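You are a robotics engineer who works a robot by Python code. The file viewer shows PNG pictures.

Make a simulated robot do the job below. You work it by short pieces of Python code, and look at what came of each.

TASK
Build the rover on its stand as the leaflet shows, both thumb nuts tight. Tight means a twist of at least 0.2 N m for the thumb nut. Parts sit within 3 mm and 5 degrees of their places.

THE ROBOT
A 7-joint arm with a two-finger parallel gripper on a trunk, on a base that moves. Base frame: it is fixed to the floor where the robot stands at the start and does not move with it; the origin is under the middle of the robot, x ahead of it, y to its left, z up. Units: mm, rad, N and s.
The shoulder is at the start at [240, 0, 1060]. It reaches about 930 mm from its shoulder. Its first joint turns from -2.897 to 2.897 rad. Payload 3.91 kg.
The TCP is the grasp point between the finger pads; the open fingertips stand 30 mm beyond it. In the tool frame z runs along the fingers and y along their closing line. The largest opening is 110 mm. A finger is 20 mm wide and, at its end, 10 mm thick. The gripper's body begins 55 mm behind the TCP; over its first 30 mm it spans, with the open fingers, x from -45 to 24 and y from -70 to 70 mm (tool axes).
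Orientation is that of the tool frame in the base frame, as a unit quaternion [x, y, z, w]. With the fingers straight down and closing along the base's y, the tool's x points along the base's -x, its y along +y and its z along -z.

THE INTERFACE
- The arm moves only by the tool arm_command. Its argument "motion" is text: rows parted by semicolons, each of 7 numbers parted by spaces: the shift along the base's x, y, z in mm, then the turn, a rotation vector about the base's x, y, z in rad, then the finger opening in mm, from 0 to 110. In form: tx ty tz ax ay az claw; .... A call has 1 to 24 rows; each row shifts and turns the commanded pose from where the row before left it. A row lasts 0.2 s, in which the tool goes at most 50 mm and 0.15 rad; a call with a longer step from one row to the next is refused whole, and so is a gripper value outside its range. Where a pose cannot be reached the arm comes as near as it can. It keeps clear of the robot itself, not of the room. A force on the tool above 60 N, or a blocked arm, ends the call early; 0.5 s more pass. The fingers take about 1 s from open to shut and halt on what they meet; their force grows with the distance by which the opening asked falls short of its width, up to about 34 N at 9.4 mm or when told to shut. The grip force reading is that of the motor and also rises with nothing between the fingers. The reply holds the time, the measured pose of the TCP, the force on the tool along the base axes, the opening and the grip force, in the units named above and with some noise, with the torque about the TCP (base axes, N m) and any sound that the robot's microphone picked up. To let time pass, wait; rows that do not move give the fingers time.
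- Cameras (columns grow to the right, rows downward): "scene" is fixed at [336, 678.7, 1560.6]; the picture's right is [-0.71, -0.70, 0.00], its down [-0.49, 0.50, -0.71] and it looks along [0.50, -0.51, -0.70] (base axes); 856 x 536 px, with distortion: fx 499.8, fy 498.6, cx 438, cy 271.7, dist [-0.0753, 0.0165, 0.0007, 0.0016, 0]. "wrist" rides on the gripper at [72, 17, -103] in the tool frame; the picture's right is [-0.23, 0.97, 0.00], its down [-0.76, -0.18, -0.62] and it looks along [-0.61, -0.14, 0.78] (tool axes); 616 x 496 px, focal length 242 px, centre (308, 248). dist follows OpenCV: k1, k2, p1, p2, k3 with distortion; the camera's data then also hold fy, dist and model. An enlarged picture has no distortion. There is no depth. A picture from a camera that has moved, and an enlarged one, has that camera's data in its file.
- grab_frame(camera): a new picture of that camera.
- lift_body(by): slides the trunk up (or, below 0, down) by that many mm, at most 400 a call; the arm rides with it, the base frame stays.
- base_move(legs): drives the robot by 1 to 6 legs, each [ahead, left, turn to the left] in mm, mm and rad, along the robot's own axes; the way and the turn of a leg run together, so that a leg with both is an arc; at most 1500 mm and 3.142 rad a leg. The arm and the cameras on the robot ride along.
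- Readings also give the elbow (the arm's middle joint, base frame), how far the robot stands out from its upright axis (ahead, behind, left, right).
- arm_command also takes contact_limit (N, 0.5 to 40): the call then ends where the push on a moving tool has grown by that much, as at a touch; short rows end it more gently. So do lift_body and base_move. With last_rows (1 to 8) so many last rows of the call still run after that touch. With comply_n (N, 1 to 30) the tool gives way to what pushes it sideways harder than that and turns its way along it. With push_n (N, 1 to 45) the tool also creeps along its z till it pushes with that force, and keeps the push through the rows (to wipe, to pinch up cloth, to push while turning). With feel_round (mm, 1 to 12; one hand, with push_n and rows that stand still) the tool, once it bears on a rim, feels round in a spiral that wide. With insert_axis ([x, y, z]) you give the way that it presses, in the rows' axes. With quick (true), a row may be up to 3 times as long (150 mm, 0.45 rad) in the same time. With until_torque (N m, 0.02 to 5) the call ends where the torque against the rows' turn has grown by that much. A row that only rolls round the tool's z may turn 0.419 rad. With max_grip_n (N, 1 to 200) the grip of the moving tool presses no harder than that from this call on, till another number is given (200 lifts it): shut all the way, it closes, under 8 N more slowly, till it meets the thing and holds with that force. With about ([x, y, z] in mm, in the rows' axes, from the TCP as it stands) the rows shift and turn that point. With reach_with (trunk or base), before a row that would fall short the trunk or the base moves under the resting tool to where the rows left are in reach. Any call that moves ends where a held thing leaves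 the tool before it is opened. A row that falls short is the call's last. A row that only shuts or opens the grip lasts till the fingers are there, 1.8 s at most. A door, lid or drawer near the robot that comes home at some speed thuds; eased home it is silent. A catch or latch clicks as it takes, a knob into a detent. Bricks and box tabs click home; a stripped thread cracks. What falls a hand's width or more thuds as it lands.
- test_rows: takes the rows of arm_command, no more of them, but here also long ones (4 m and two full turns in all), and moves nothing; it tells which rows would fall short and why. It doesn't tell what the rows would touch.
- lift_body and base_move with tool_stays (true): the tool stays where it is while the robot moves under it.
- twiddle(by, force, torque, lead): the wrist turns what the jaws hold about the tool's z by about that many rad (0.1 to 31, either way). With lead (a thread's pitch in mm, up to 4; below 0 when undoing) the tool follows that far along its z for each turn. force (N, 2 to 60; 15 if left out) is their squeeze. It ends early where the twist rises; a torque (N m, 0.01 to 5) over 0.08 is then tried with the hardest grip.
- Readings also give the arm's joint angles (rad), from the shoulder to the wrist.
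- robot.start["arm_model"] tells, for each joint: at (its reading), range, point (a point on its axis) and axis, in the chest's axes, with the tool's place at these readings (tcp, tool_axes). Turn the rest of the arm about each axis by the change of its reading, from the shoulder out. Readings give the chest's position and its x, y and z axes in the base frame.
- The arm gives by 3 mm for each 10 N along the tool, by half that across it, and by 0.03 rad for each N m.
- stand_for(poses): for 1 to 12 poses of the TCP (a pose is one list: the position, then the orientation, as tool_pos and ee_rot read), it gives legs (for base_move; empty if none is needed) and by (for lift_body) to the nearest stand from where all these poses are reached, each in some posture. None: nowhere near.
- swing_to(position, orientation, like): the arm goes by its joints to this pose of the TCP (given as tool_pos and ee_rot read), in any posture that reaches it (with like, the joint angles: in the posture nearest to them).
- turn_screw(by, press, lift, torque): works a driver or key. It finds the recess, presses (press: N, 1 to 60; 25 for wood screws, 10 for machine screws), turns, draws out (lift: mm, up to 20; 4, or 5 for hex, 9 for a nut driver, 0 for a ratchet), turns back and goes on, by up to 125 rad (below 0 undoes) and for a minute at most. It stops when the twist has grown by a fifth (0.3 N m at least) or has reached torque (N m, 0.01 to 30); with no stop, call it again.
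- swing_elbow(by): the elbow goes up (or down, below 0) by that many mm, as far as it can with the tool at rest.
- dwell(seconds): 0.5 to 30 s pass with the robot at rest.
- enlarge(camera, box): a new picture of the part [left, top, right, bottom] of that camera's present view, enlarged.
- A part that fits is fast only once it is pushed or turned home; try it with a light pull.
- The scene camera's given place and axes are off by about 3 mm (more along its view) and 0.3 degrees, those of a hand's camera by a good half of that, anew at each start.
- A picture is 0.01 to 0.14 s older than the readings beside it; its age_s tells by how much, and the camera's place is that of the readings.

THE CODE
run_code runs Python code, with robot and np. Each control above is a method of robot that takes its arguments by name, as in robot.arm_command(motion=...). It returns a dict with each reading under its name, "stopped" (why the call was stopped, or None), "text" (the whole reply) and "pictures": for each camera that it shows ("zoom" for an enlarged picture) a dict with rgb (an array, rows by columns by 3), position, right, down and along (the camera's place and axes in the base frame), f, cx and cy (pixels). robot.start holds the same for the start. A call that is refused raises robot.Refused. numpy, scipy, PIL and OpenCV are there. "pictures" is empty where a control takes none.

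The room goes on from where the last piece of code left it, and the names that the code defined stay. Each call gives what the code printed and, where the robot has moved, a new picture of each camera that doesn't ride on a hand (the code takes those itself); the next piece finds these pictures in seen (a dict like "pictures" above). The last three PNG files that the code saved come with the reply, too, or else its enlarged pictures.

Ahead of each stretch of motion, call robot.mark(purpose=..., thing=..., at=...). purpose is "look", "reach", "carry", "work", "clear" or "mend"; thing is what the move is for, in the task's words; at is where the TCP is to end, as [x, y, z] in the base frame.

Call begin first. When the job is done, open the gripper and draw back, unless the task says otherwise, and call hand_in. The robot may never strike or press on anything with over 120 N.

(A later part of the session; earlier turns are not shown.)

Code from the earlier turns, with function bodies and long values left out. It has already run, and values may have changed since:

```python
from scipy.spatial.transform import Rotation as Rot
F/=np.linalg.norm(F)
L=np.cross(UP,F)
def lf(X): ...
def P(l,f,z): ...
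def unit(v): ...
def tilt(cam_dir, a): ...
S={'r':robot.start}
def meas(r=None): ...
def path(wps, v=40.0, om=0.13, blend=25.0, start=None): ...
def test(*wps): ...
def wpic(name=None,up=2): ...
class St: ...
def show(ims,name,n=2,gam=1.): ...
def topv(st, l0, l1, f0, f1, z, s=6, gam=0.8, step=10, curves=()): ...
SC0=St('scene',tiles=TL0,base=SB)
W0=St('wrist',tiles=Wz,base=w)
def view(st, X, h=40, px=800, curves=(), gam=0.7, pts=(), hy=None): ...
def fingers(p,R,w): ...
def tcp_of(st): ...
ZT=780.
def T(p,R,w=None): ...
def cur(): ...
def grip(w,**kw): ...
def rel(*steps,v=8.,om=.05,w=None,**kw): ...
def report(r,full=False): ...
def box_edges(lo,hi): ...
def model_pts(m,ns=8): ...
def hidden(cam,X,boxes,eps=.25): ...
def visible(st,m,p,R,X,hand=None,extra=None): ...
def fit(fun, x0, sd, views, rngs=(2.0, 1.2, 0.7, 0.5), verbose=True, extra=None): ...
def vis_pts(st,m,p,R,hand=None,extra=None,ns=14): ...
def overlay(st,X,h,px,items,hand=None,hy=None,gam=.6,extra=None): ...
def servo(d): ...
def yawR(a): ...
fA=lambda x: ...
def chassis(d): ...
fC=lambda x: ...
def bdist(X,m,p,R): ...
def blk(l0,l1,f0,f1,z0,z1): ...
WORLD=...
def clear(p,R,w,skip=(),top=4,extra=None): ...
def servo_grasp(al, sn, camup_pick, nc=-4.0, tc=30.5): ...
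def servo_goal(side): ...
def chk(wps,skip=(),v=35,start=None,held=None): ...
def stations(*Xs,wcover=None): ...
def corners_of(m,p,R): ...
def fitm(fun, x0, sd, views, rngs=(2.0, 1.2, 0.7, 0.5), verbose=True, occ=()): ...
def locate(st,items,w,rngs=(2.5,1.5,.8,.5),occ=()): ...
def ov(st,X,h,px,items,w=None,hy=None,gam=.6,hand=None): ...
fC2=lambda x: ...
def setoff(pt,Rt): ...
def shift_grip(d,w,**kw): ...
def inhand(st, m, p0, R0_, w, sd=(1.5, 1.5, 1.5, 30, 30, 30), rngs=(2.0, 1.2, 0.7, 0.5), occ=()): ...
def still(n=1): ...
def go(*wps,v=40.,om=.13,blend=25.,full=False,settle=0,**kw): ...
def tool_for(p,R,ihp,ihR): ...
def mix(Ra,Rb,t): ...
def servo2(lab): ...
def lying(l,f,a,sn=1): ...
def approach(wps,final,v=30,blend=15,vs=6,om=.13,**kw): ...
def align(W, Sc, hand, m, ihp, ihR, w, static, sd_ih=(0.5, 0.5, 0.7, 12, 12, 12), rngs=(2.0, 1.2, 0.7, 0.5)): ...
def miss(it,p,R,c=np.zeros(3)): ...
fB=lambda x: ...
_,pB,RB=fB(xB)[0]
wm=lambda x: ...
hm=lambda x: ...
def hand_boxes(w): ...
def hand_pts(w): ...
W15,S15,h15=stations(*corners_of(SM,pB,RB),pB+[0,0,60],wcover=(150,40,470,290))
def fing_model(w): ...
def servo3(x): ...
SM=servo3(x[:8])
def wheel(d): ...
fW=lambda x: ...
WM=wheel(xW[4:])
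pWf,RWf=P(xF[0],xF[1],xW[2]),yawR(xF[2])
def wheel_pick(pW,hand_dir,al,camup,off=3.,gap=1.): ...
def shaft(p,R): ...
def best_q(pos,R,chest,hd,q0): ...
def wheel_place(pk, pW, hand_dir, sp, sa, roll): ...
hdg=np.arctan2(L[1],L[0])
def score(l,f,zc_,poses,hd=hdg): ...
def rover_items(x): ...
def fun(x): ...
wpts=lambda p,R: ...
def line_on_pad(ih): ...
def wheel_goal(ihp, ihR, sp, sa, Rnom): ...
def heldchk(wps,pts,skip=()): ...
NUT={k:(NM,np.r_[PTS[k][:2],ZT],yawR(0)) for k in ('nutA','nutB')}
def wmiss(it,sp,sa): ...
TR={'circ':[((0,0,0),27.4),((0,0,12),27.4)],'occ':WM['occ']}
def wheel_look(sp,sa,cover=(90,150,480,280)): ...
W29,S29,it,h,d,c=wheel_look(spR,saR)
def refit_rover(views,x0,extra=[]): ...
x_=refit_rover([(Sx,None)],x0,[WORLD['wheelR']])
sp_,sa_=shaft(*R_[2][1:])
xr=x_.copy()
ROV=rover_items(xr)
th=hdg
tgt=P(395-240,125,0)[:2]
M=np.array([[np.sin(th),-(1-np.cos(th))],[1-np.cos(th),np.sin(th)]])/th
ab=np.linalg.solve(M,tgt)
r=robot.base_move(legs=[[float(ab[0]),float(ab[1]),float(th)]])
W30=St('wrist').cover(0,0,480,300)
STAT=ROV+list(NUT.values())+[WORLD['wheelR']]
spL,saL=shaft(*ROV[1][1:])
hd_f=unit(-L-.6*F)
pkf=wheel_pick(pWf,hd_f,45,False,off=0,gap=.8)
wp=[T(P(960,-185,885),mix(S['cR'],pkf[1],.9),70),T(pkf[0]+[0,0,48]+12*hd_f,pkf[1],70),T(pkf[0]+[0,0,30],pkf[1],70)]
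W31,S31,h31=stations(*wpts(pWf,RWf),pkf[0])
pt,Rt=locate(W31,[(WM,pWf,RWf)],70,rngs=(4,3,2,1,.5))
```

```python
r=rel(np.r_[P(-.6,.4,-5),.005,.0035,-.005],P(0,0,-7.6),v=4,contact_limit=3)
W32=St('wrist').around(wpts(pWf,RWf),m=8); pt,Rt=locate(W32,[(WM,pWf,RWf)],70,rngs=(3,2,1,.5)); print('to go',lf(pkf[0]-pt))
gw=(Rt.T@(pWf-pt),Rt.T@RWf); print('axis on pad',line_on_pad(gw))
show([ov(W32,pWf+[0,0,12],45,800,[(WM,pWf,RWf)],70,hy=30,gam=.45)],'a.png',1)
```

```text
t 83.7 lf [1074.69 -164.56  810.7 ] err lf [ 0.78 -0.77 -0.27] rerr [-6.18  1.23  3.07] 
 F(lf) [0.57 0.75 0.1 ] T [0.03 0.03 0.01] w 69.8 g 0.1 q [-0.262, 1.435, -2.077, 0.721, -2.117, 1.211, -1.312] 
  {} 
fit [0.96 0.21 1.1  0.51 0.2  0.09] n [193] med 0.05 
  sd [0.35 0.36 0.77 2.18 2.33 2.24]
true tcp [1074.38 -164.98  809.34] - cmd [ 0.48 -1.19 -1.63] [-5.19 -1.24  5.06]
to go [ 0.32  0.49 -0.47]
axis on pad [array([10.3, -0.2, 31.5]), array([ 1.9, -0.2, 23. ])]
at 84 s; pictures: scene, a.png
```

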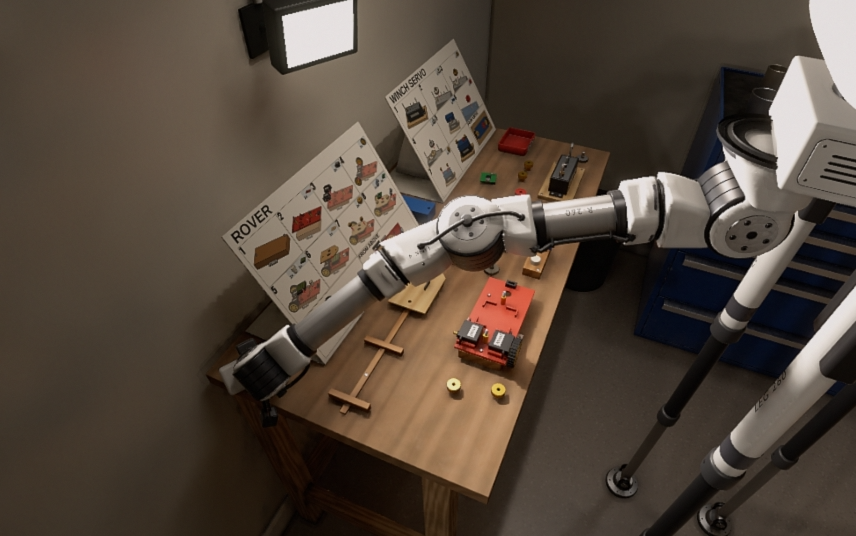

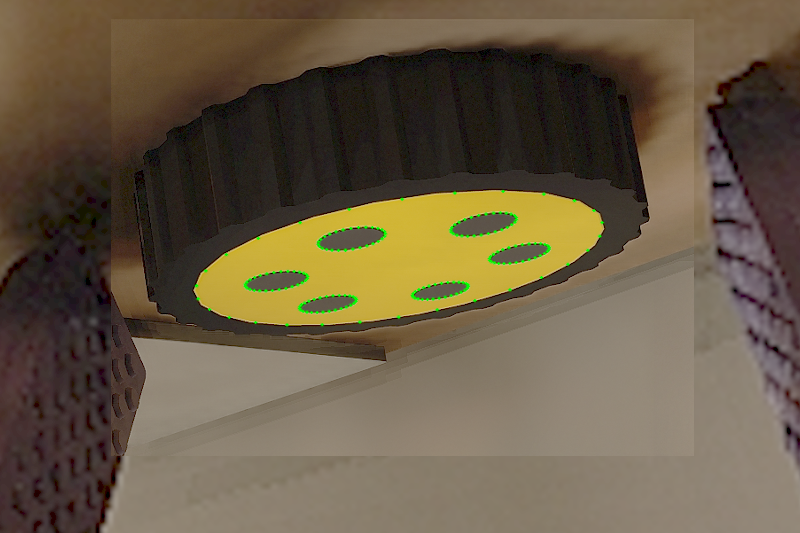

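```python
shift_grip(-.5*hd_f+[0,0,-.5],0,max_grip_n=15)
W33=St('wrist').around(wpts(pWf,RWf),m=8)
ih1=inhand(W33,WM,*gw,56,sd=(1.5,1.5,1.5,20,20,20)); print(line_on_pad(ih1))
robot.mark(purpose='carry',thing='wheel',at=list(spL+P(27,0,15)))
r=rel([0,0,8],v=7,settle=2)
W34=St('wrist').around(wpts(pWf+[0,0,7],RWf),m=8)
ih2=inhand(W34,WM,*ih1,56,sd=(1.5,1.5,1.5,20,20,20)); print(line_on_pad(ih2))
ims=[]
for st in (W33,W34):
    pt,Rt=tcp_of(st); ims.append(ov(st,pt+Rt@[0,0,24],40,800,[(WM,pt+Rt@ih1[0],Rt@ih1[1])],56,hy=30,gam=.45))
show(ims,'a.png')
```

```text
t 85.3 lf [1074.84 -164.4   810.6 ] err lf [ 0.5  -0.87  0.13] rerr [-6.18  1.23  3.07] 
 F(lf) [ 0.48 -0.14  0.3 ] T [-0.    0.01 -0.01] w 55.1 g 12.7 q [-0.262, 1.435, -2.077, 0.721, -2.117, 1.211, -1.312] 
  {} 
fit [ 0.19  0.22 -0.45 -4.03 -1.83 -2.62] n [188] med 0.04 
  sd [0.46 0.16 0.81 8.65 4.98 6.34]
[array([10.5, -0. , 31. ]), array([ 2.1, -0. , 22.5])]
t 86.3 lf [1074.26 -163.44  818.4 ] err lf [-0.08  0.09 -0.07] rerr [-6.18  1.23  3.07] 
 F(lf) [-0.78  0.34 -0.8 ] T [0.   0.02 0.  ] w 55.0 g 12.5 q [-0.25, 1.452, -2.075, 0.749, -2.114, 1.223, -1.309] 
  {'mean force': [-0.36, 0.04, -0.48]} 
fit [ 0.04  0.01 -0.1  -0.94 -0.02 -0.7 ] n [194] med 0.03 
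  sd [0.44 0.15 0.78 8.28 4.87 6.17]
[array([10.6, -0. , 30.9]), array([ 2.1, -0. , 22.4])]
at 86 s; pictures: scene, a.png
```

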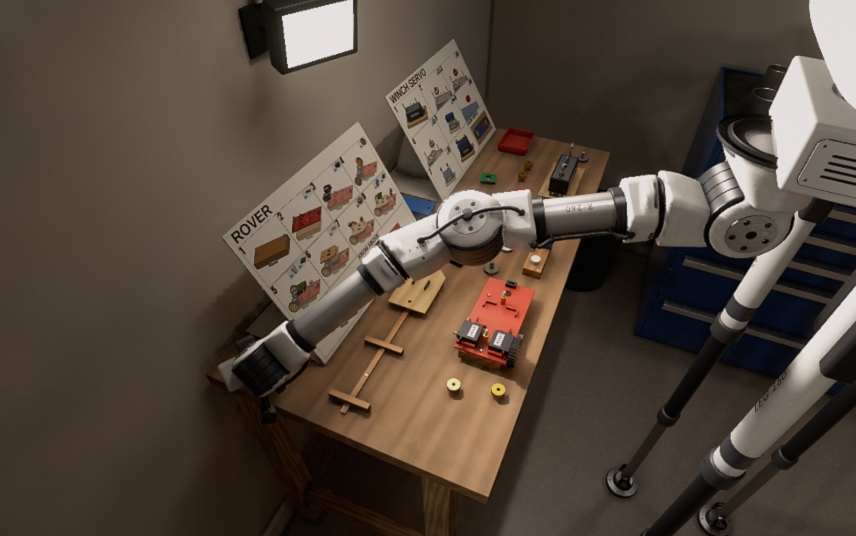

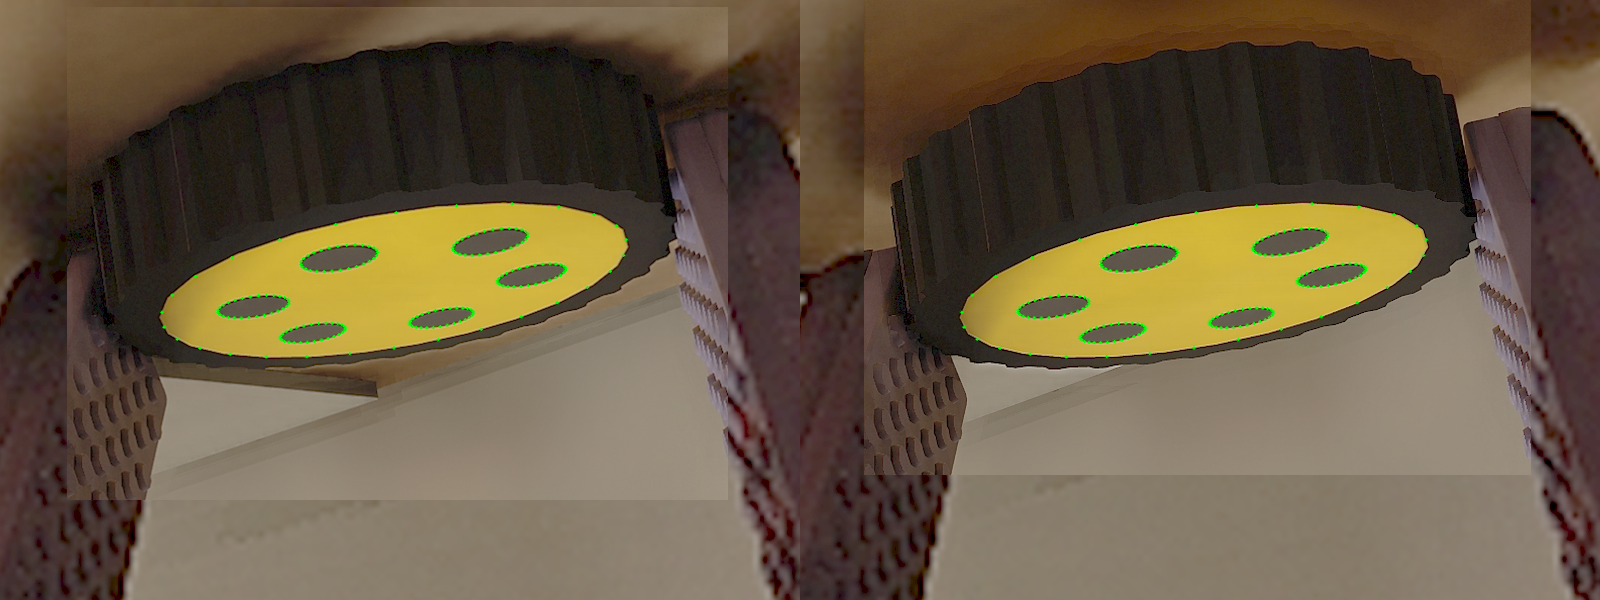

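```python
del WORLD['wheelF']
ihp=(ih1[0]+ih2[0])/2; ihR=mix(gw[1],ih2[1],.6)
plw=wheel_place(pkf,pWf,hd_f,spL,saL,0); pl=wheel_goal(ihp,ihR,spL,saL,plw[1])
S['off']=P(.3,-.6,-1.2); S['roff']=np.array([-4,0,4])/1000
p0,R0_=cur()
wp=[T(p0+[0,0,35]+25*hd_f,R0_,0),T(P(930,-150,875),mix(R0_,pl[1],.25),0),T(P(815,-20,875),mix(R0_,pl[1],.88),0),T(pl[0]+22*saL+[0,0,22],pl[1],0),T(pl[0]+22*saL,pl[1],0)]
chk([(a,b,55) for a,b,c in wp],start=(S['cp'],S['cR'],55))
WP=np.array([ihp+ihR@np.array([28*np.cos(t),28*np.sin(t),z]) for t in np.arange(24)*np.pi/12 for z in (0,12)])
heldchk(wp,WP,skip=['table']); test(*wp,T(*pl,0)); print(len(path(wp,32,.125,15)))
```

```text
min clearance (12.8, 'table', [10.0, -38.0, 30.0], [1072.0, -165.0, 823.0])
held clearance (17.6, 'servoL', [808.0, 28.0, 858.0])
every row is in reach
18
at 86 s; pictures: scene
```

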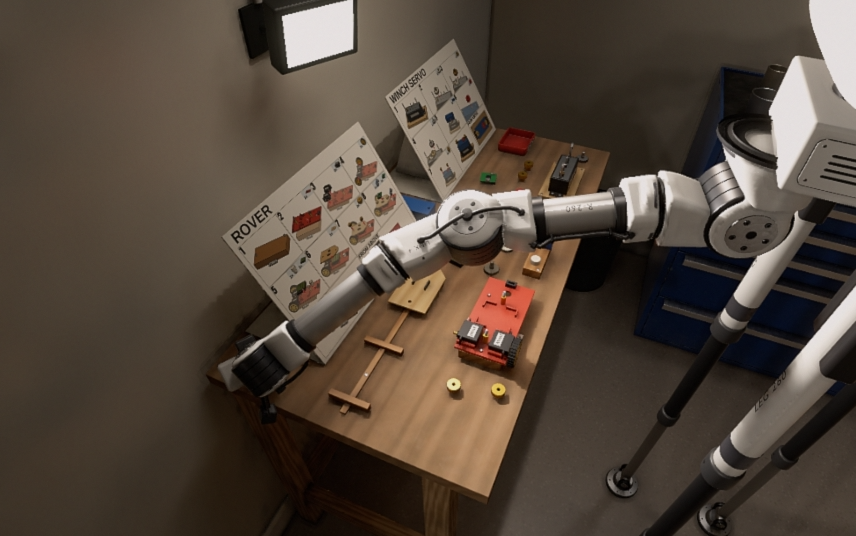

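```python
r=approach(wp,[T(pl[0]+11.5*saL,pl[1],0)],v=32,om=.125,blend=15,vs=4)
W35,S35,h35=stations(spL+[0,0,30],spL+P(30,30,-30),spL+P(30,-30,-30),spL+P(-40,0,30),wcover=(130,40,480,300)); wpic('w.png')
def wheelB(rb=3.3):
    m=dict(WM); m['circ']=WM['circ']+[((0,0,-.02),rb),((0,0,-.02),22.9)]; m['_X']=model_pts(m)[0]; return m
it,h=align(W35,None,None,WM,ihp,ihR,55,STAT,sd_ih=(.4,.3,.5,5,5,5),rngs=(2.5,1.5,.8,.5)); d,c=wmiss(it[0],spL,saL)
show([ov(W35,spL+5*L,45,850,it,55,hy=40,gam=.45),ov(S35,spL+5*L,40,850,[(wheelB(),*it[0][1:])]+it[1:],hand=h,hy=36,gam=.45)],'a.png')
```

```text
t 91.1 lf [795.45  40.78 832.7 ] err lf [ 0.34 -0.52 -1.04] rerr [ 5.23 -3.61  2.64] 
 F(lf) [-0.17  0.15  0.8 ] T [0.02 0.04 0.02] w 55.0 g 12.3 q [0.583, 1.398, -1.852, 1.471, -1.105, 1.761, -2.244] 
  {} 
cam tcp - cmd [-0.37 -1.17 -0.59] [ 6.32 -4.56  2.34]
fit [-0.99  0.4   1.35  2.21  0.34  1.25  0.02  0.   -0.01 -0.42 -0.27 -0.32] n [1290] med 0.08 
  sd [0.2  0.22 0.2  1.32 1.06 0.67 0.21 0.1  0.36 4.15 3.2  3.6 ]
true tcp - cmd [-0.57 -0.05 -1.77] [ 6.15 -2.57  0.74]
wheel - boss [10.71  0.4  -0.68] axis tilt [-0.03  6.24 -3.39]
at 91 s; pictures: scene, w.png, a.png
```

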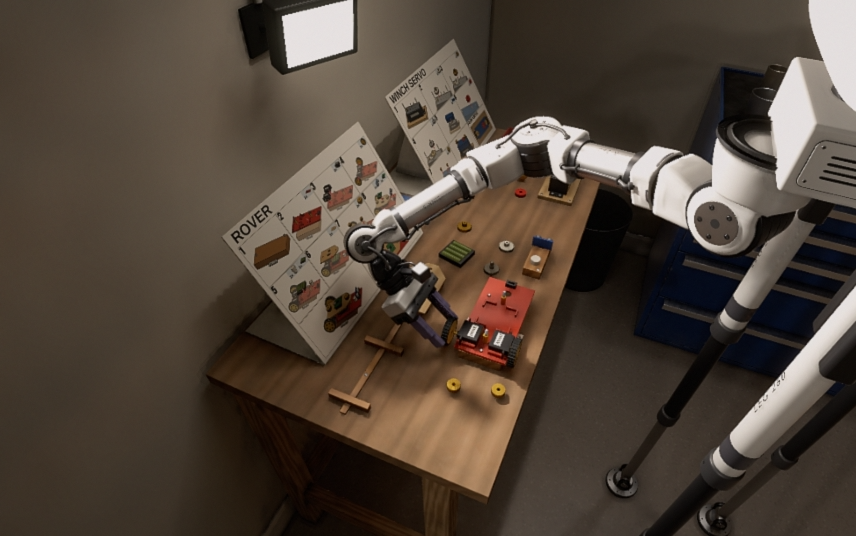

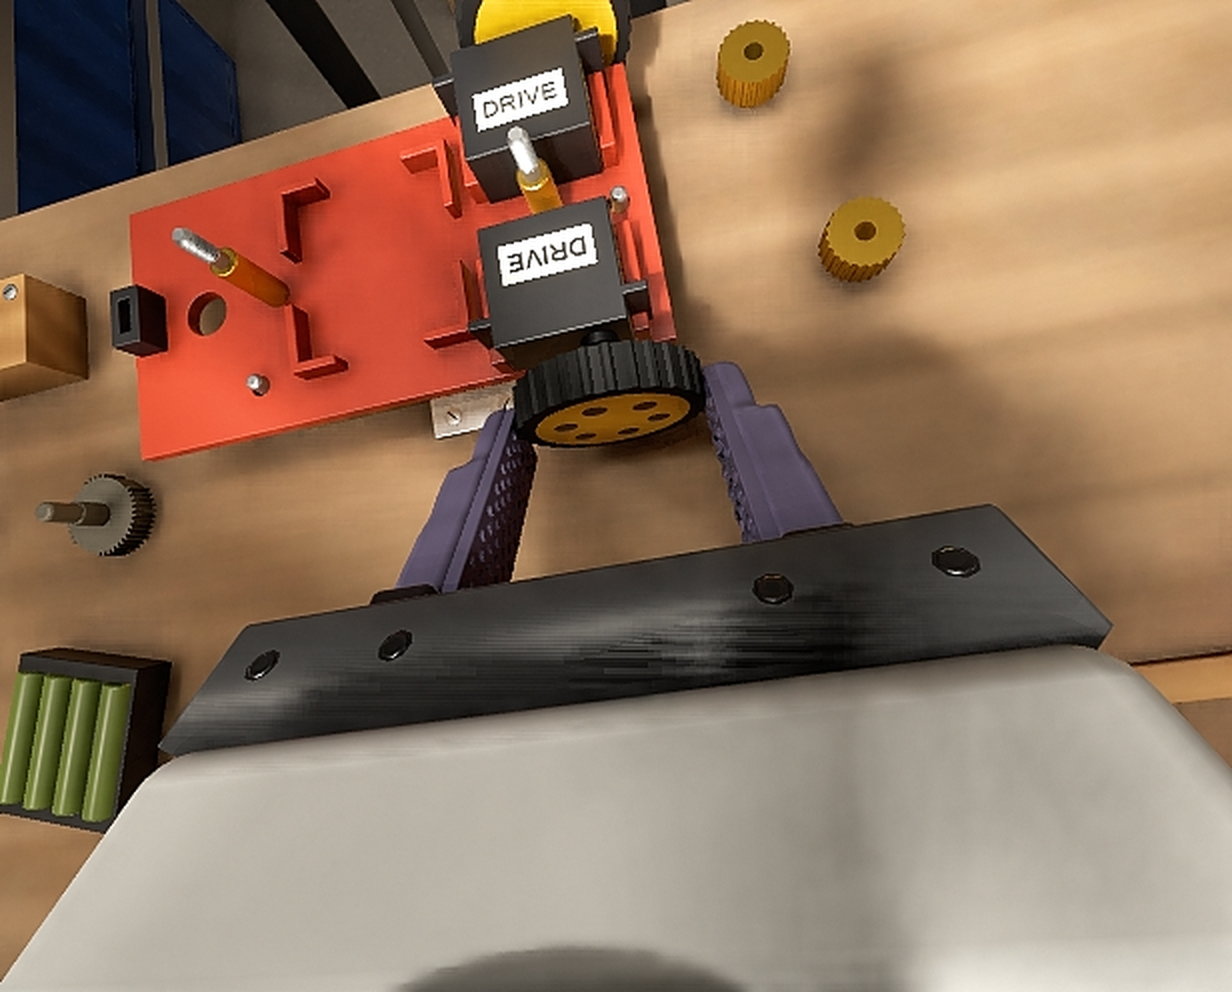

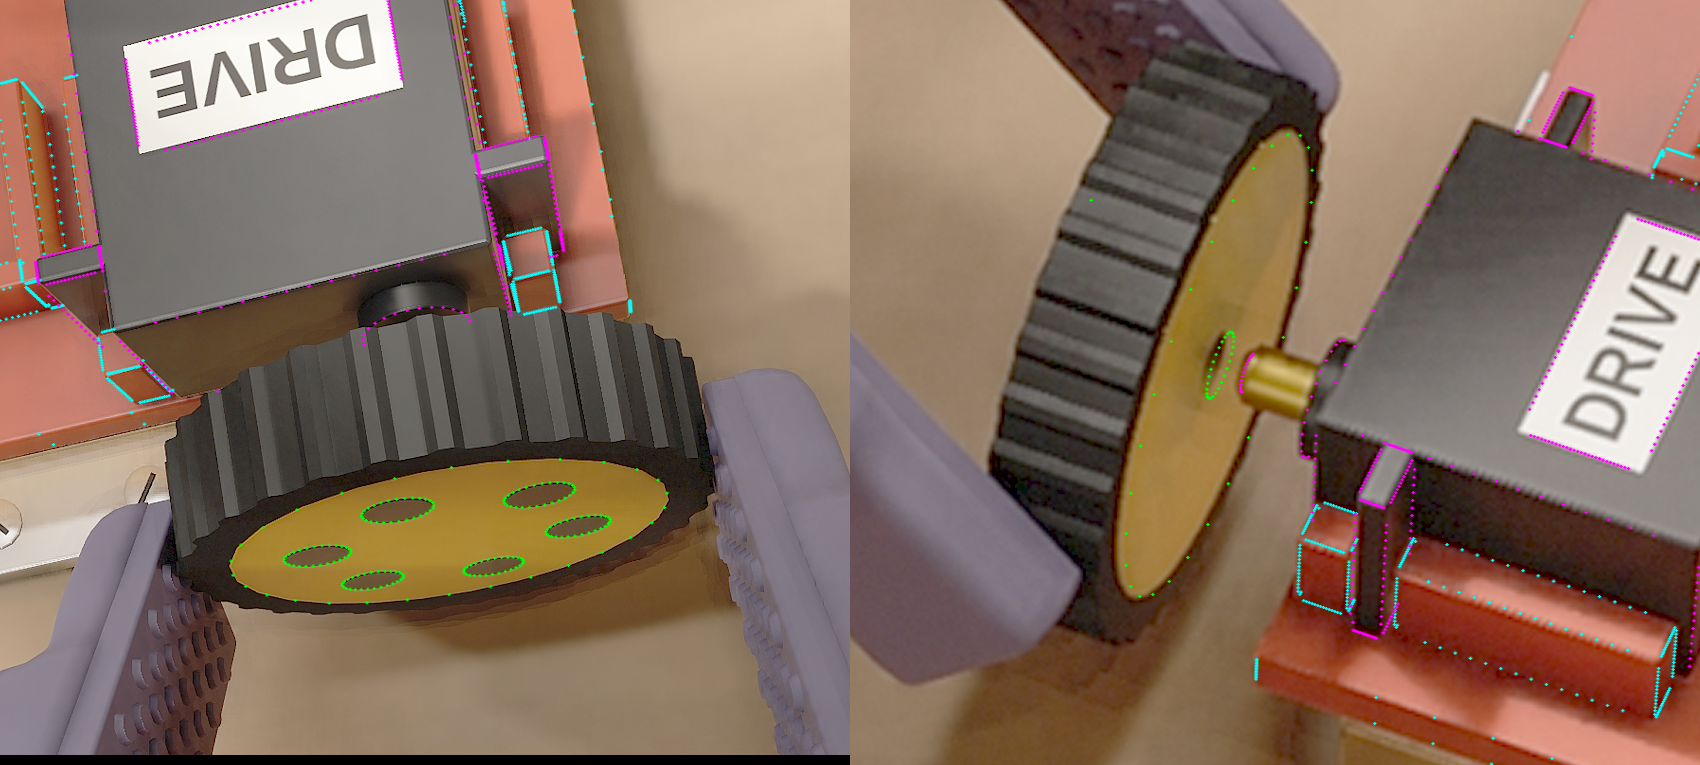

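```python
robot.mark(purpose='work',thing='wheel',at=list(pl[0]))
r=rel(P(-2,-.2,.3),P(-17,0,0),v=1.8,contact_limit=10,full=True)
W36,S36,h36=stations(spL+[0,0,30],spL+P(30,30,-30),spL+P(30,-30,-30),spL+P(-120,0,30),spL+P(-60,60,0),wcover=(200,100,400,260))
x0=xr[:13].copy(); x0[0]=700.9; x0[4]=-.7
hh=(*tcp_of(W36),55)
x_=refit_rover([(S36,hh)],x0,[WORLD['wheelR']]); R_=rover_items(x_); sp_,sa_=shaft(*R_[1][1:]); print(lf(sp_))
show([ov(S36,spL-35*L,80,1400,R_+[(TR,sp_,it[0][2])],hand=hh,hy=45,gam=.5)],'b.png',1)
```

```text
time: 94.1
tool_pos: [744.9, 243.9, 834.1]
ee_rot: [-0.167, 0.911, -0.064, -0.372]
contact_force: [1.8, 0.4, -0.2]
ft_torque: [0.0, -0.01, -0.03]
width: 55.0
grip_force: 12.3
joint angles: [0.609, 1.398, -1.855, 1.529, -1.11, 1.744, -2.213]
elbow: [762.4, -32.4, 1089.0]
joints allow a turn about the tool's z of: [5.585, -0.873]
trunk travel left (down, up): [-675.0, 7.0]
robot x, y, heading: [188.3, -65.2, 0.354]
stands out: [834.0, 340.0, 340.0, 340.0]
chest position: [319.8, -13.3, 1160.9]
chest axes: [[0.936, 0.352, -0.0002], [-0.352, 0.936, 0.0], [0.0002, 0.0, 1.0]]
heard: snap
stopped in row 12: the force on the tool changed by as much as was asked; the commanded pose now lies on the row's line, as far along as the tool got
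cam tcp - cmd [ 0.85 -0.7   1.36] [ 7.19 -6.75  0.27]
fit [700.97  27.29  -0.     0.31  -0.48  -0.     0.1    0.     0.45  -0.51   0.     0.21  -0.  ] n [770] med 0.14 
  sd [0.07 0.09 0.   0.25 0.13 0.   0.28 0.01 0.25 0.13 0.   0.28 0.01]
[753.1   40.82 818.09]
at 94 s; pictures: scene, b.png
```

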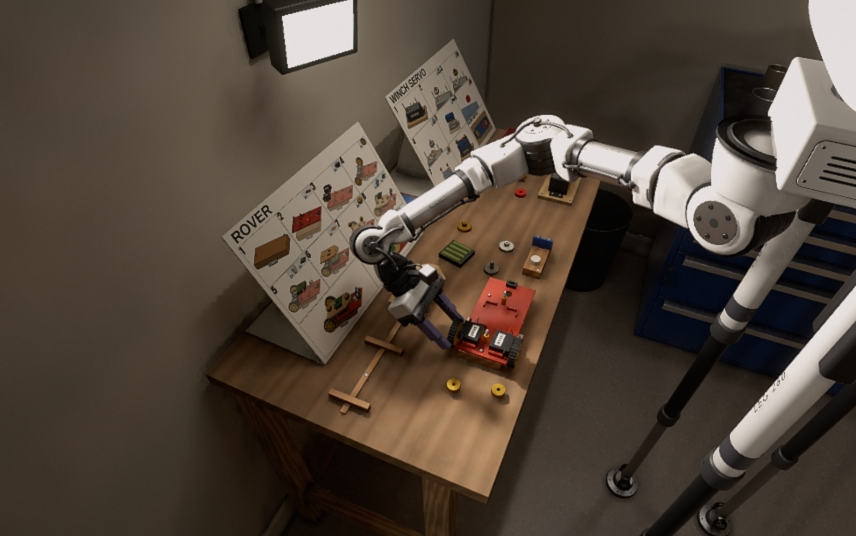

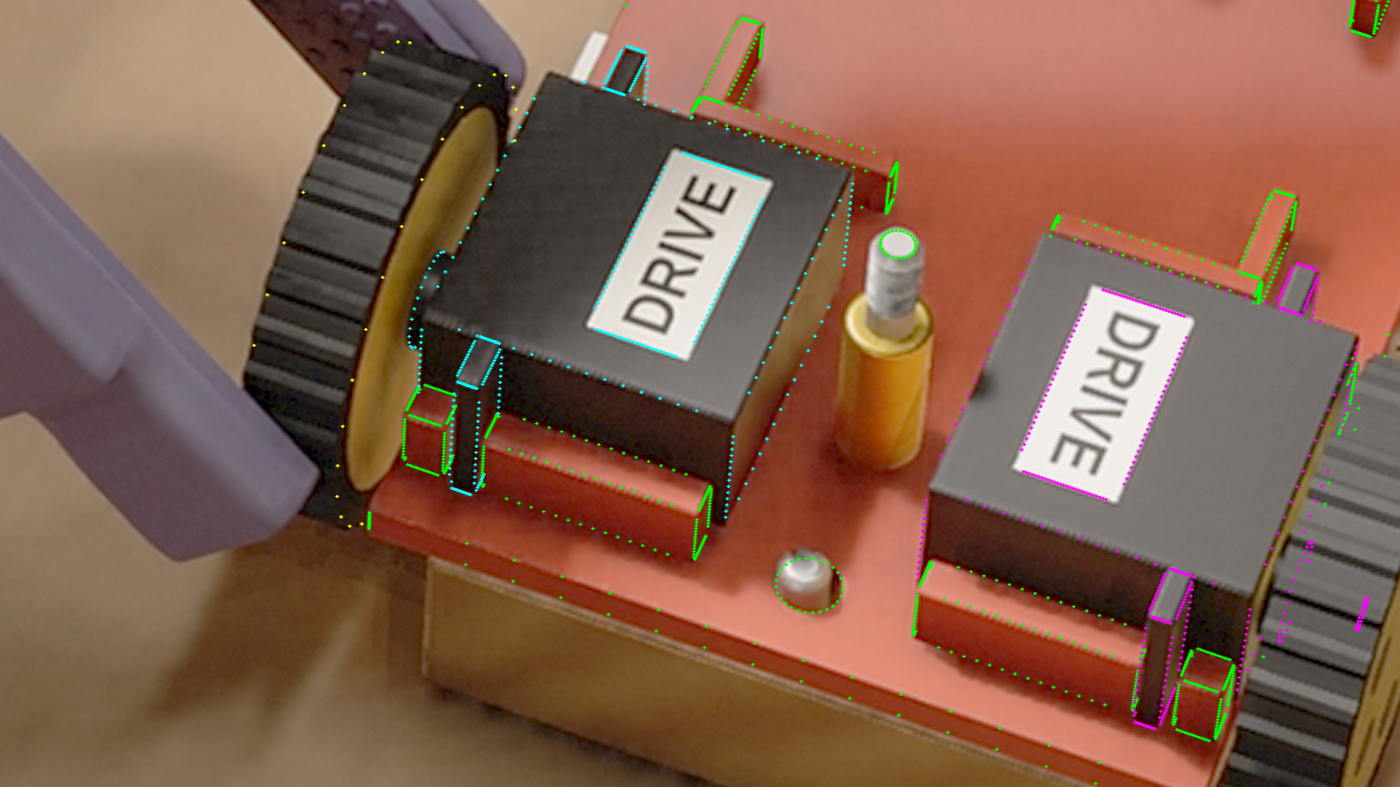

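```python
xr=x_.copy(); ROV=rover_items(xr); _,CHp,CHR=ROV[0]; WORLD['chassis'],WORLD['servoL'],WORLD['servoR']=ROV
WORLD['wheelL']=(WM,sp_,it[0][2]); WORLD['wheelR']=(WM,shaft(*ROV[2][1:])[0],WORLD['wheelR'][2])
W15.d=np.zeros(6)
show([topv(st,640,720,265,405,811,5.5,step=10) for st in (SC0,W15,W0)]+[topv(st,810,890,230,370,794,5.5,step=10) for st in (SC0,W15,W35)],'a.png')
show([view(W15,P(678,355,812),45,850,hy=40),view(SC0,P(678,345,812),50,850,hy=44)],'b.png')
```

```text
at 94 s; pictures: a.png, b.png
```

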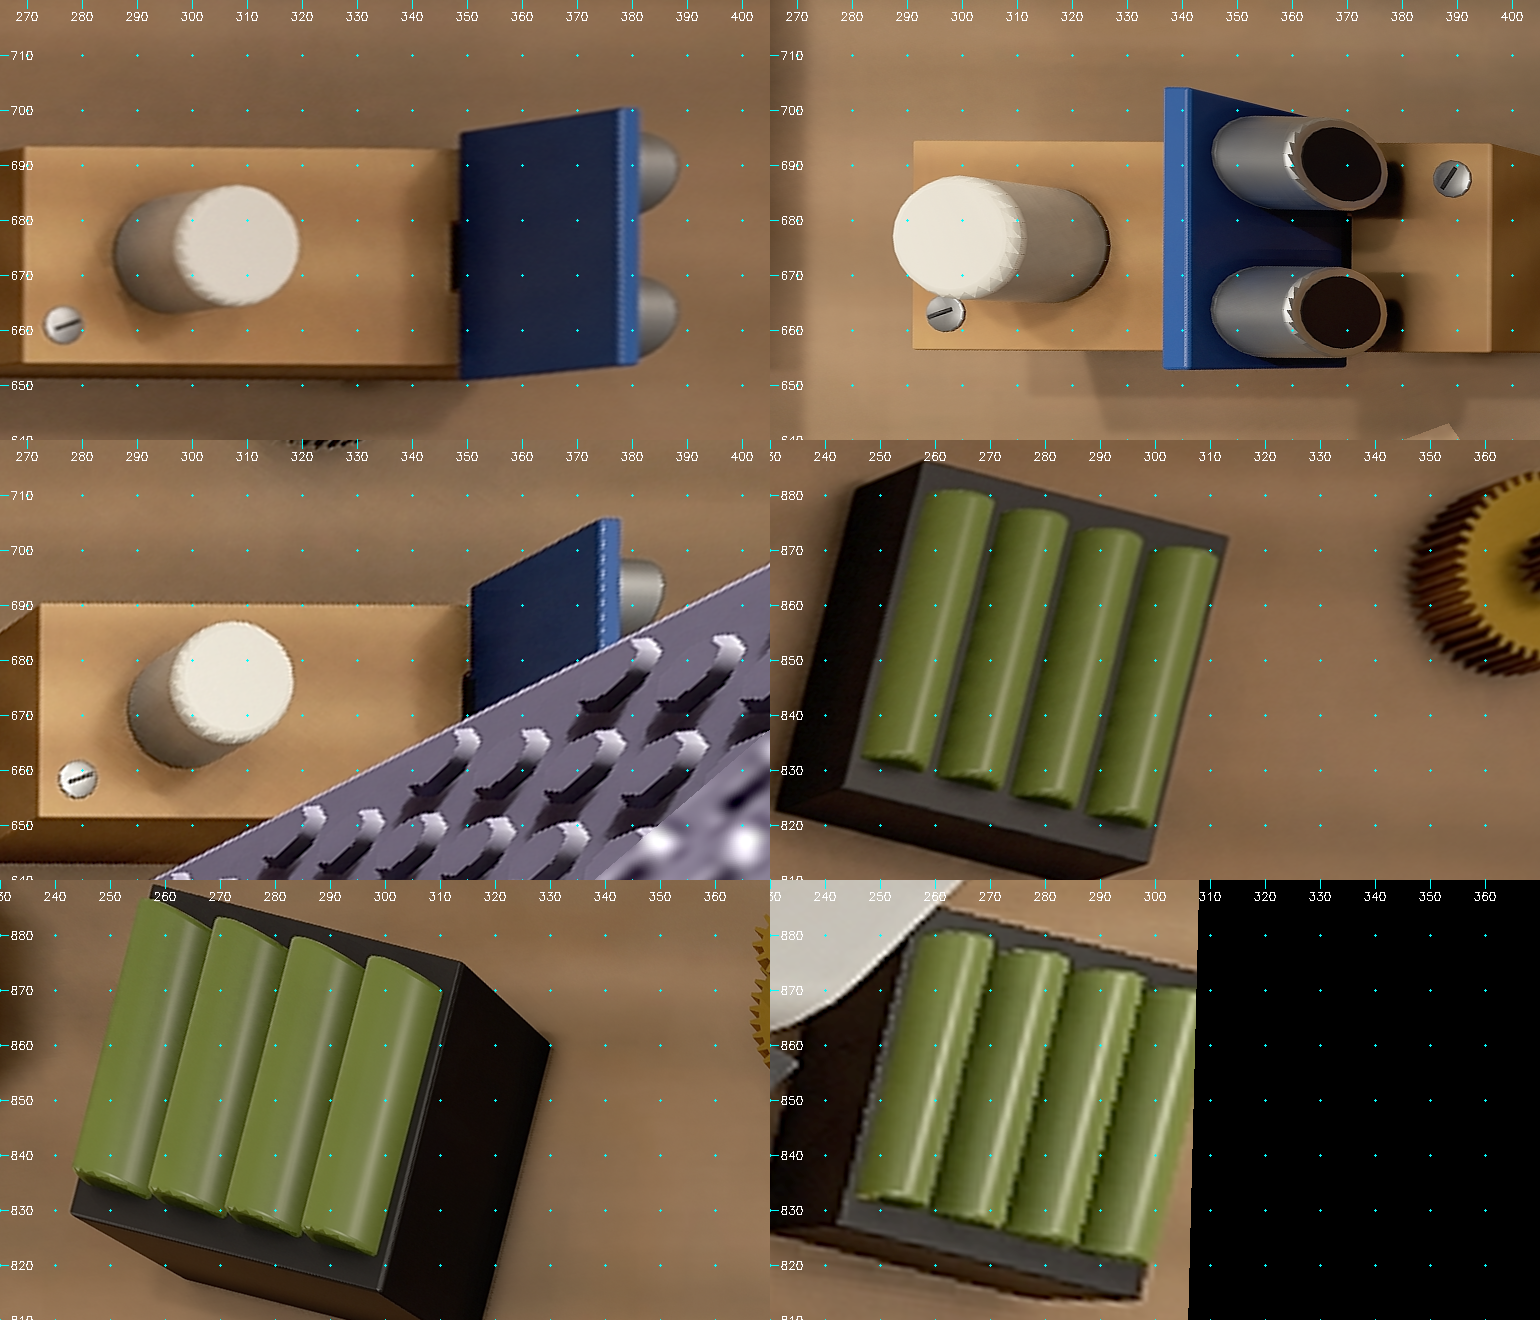

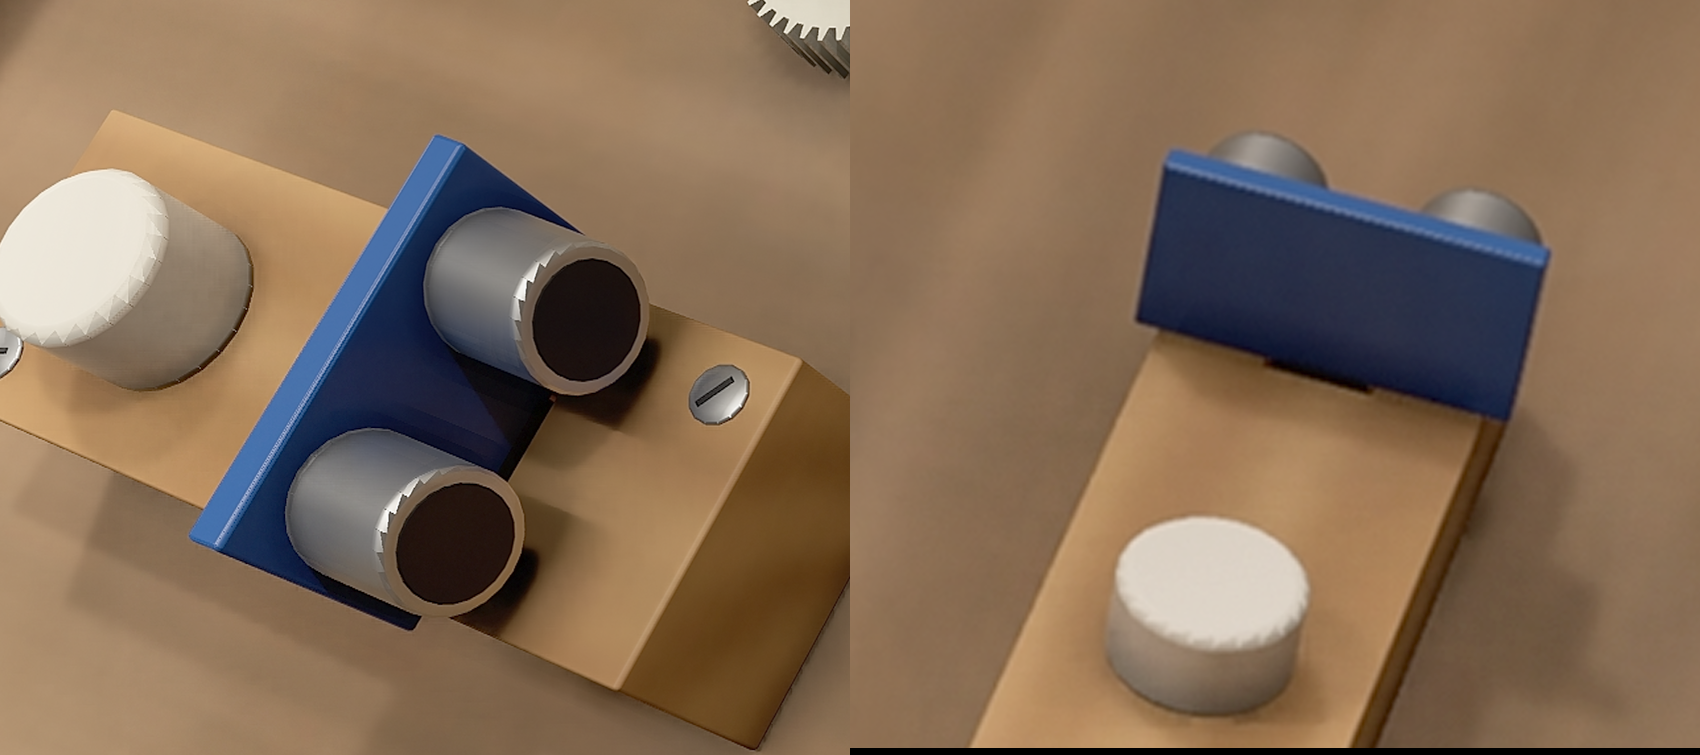

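```python
HOLD=lambda x:({'box':[((x[0],x[1],780),(x[2],x[3],x[4]))]},np.zeros(3),yawR(0))
def caster(r=10.,h=12.): return {'circ':[((0,0,h),r),((0,0,.3),11.)],'occ':[((-7.7,-7.7,0),(7.7,7.7,h)),((-10.5,-3,0),(10.5,3,h-1)),((-3,-10.5,0),(3,10.5,h-1))]}
def sensor(d):
    t,w_,z0,z1,tl,ty,tz=d
    th=np.linspace(0,2*np.pi,13); seg=[]
    for sy in (1,-1):
        for i in range(12): seg.append(((t+tl,sy*ty+6.1*np.cos(th[i]),tz+6.1*np.sin(th[i])),(t+tl,sy*ty+6.1*np.cos(th[i+1]),tz+6.1*np.sin(th[i+1]))))
    return {'box':[((-t,-w_,z0),(t,w_,z1))],'occ':[((t,sy*ty-6,tz-6),(t+tl-.1,sy*ty+6,tz+6)) for sy in (1,-1)]+[((t,sy*ty-7.6,tz-3),(t+tl-.1,sy*ty+7.6,tz+3)) for sy in (1,-1)]+[((t,sy*ty-3,tz-7.6),(t+tl-.1,sy*ty+3,tz+7.6)) for sy in (1,-1)]}
def battery(d):
    a,b,h=d; return {'box':[((-a,-b,0),(a,b,h))],'occ':[((-27,-25,h),(27,25,h+2.5))]}
def fun(x):
    W15.d=x[:6].copy()
    return [HOLD(x[6:11]),(caster(x[13],x[14]),P(x[11],x[12],x[10]),yawR(0)),(sensor(list(x[18:22])+[12,13,14]),P(x[15],x[16],x[10]),yawR(x[17])),(battery(x[25:28]),P(x[22],x[23],ZT),yawR(x[24])),(SM,pB,RB)]
x0=[-.7,1.4,1,-.6,-.1,-.7, 281,655,391,695,802, 675.7,305,10,12, 675,361.5,0,2,23,1,26, 850,278.5,-.235,28.8,30.8,14.3]
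x=fitm(fun,x0,[1]*3+[2.5]*3+[2,1,2,1,1, 1,1,.5,1, 1,2,.02,.3,.5,1,1.5, 1,1,.03,.7,.7,1],[(SC0,None),(W15,(0,0,63)),(W0,(0,0,110))],rngs=(3,2,1.2,.7,.5))
its=fun(x); XH=x.copy()
show([ov(W15,P(678,345,812),55,850,its,63,hy=40),ov(SC0,P(678,335,812),55,850,its,hy=40),ov(W15,P(850,278,790),45,850,its,63,hy=33),ov(SC0,P(850,278,790),55,850,its,hy=40)],'a.png')
```

```text
fit [ -0.99   1.45   1.43  -0.41   1.4    0.43 278.91 654.98 388.27 694.76 801.89 674.98 305.4   10.83  11.53 674.62 361.25   0.     1.95  22.87   1.12  24.2
 849.94 279.01  -0.24  28.64  30.74  13.36] n [359, 423, 94] med 0.07 
  sd [0.31 0.23 0.34 1.36 1.66 0.82 0.19 0.15 0.33 0.16 0.2  0.12 0.21 0.11 0.24 0.1  0.22 0.01 0.14 0.08 0.85 0.21 0.17 0.33 0.01 0.25 0.13 0.36]
at 94 s; pictures: a.png
```

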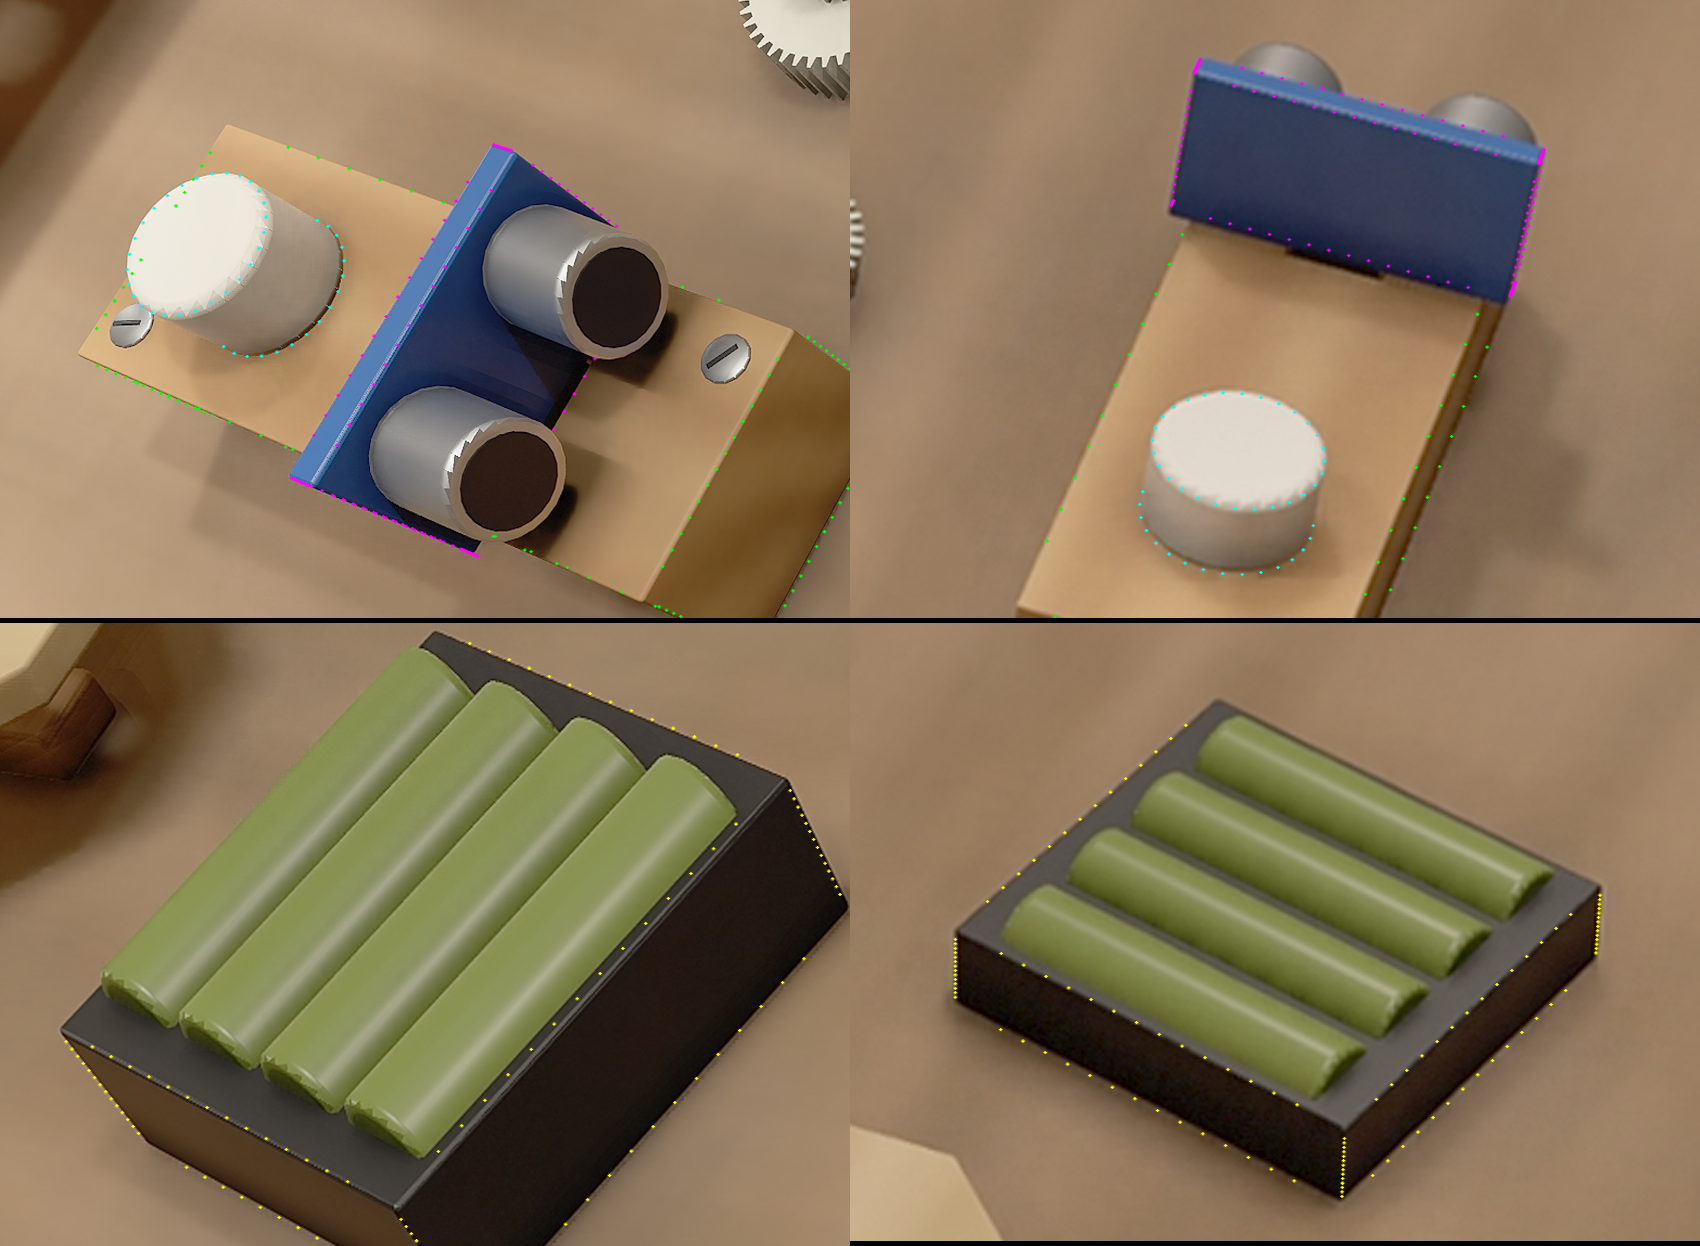

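```python
HO,CA,SE,BT=its[:4]; WORLD['holder']=HO; WORLD['sensor']=SE; WORLD['caster']=CA; WORLD['battery']=BT
WORLD['gear1']=blk(740,778,275,312,780,812); WORLD['gear2']=blk(745,782,345,382,780,800)
setoff(*tcp_of(W36)); S['off']=P(.3,-.5,-1.2); S['roff']=np.array([0,-2,2])/1000
p0,R0_=cur(); RV=tilt(-F,0); pc=CA[1]+[0,0,32]
robot.mark(purpose='clear',thing='wheel',at=list(p0-30*R0_[:,2]))
grip(68)
wp=[T(p0-30*R0_[:,2],R0_,68),T(P(785,110,915),mix(R0_,RV,.4),55),T(pc+P(8,-20,55),RV,34),T(pc+[0,0,36],RV,34)]
chk(wp,skip=['wheelL']); test(*wp,T(pc,RV,34))
robot.mark(purpose='reach',thing='caster',at=list(pc))
approach(wp,[T(pc+[0,0,15],RV,34)],v=36,blend=12,vs=7)
W37,S37,h37=stations(CA[1]+P(-25,-25,0),CA[1]+P(25,70,30),CA[1]+P(-25,70,30),CA[1]+P(25,-25,0),wcover=(200,40,420,290)); wpic('w.png')
pt,Rt=locate(W37,[HO,CA,SE],34); print('to go',lf(pc-pt))
show([ov(W37,CA[1]+10*F,45,800,[HO,CA,SE],34,hy=45),view(S37,CA[1]+[0,0,15],55,800,fingers(pt,Rt,34),hy=55)],'a.png')
```

```text
t 94.8 lf [781.73  41.06 832.9 ] err lf [-0.73 -0.04 -1.14] rerr [ 1.9  -3.45 10.68] 
 F(lf) [-1.03 -0.4   0.2 ] T [-0.05 -0.02  0.02] w 67.8 g 0.0 q [0.604, 1.398, -1.859, 1.525, -1.108, 1.752, -2.218] 
  {'mean force': [1.02, 0.5, -0.19]} 
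min clearance (8.5, 'servoL', [10.0, -34.0, 30.0], [786.0, 41.0, 838.0])
every row is in reach
t 99.5 lf [674.07 304.79 849.5 ] err lf [-0.61 -1.11 -0.59] rerr [-2.77 -2.51  9.14] 
 F(lf) [-0.52  0.23 -0.8 ] T [-0.02 -0.01  0.03] w 34.9 g 0.0 q [1.6, 1.791, -2.033, 2.328, -1.73, 1.087, -0.869] 
  {} 
cam tcp - cmd [-1.42 -0.79 -1.53] [-2.24 -0.6   6.47]
fit [-1.06 -0.07 -0.14  0.06 -0.66 -0.68] n [70] med 0.07 
  sd [0.41 0.43 0.65 2.32 2.3  2.22]
true tcp [672.18 304.71 848.62] - cmd [-2.5  -1.19 -1.47] [-2.31  0.33  6.59]
to go [  2.8    0.69 -14.73]
at 100 s; pictures: scene, w.png, a.png
```

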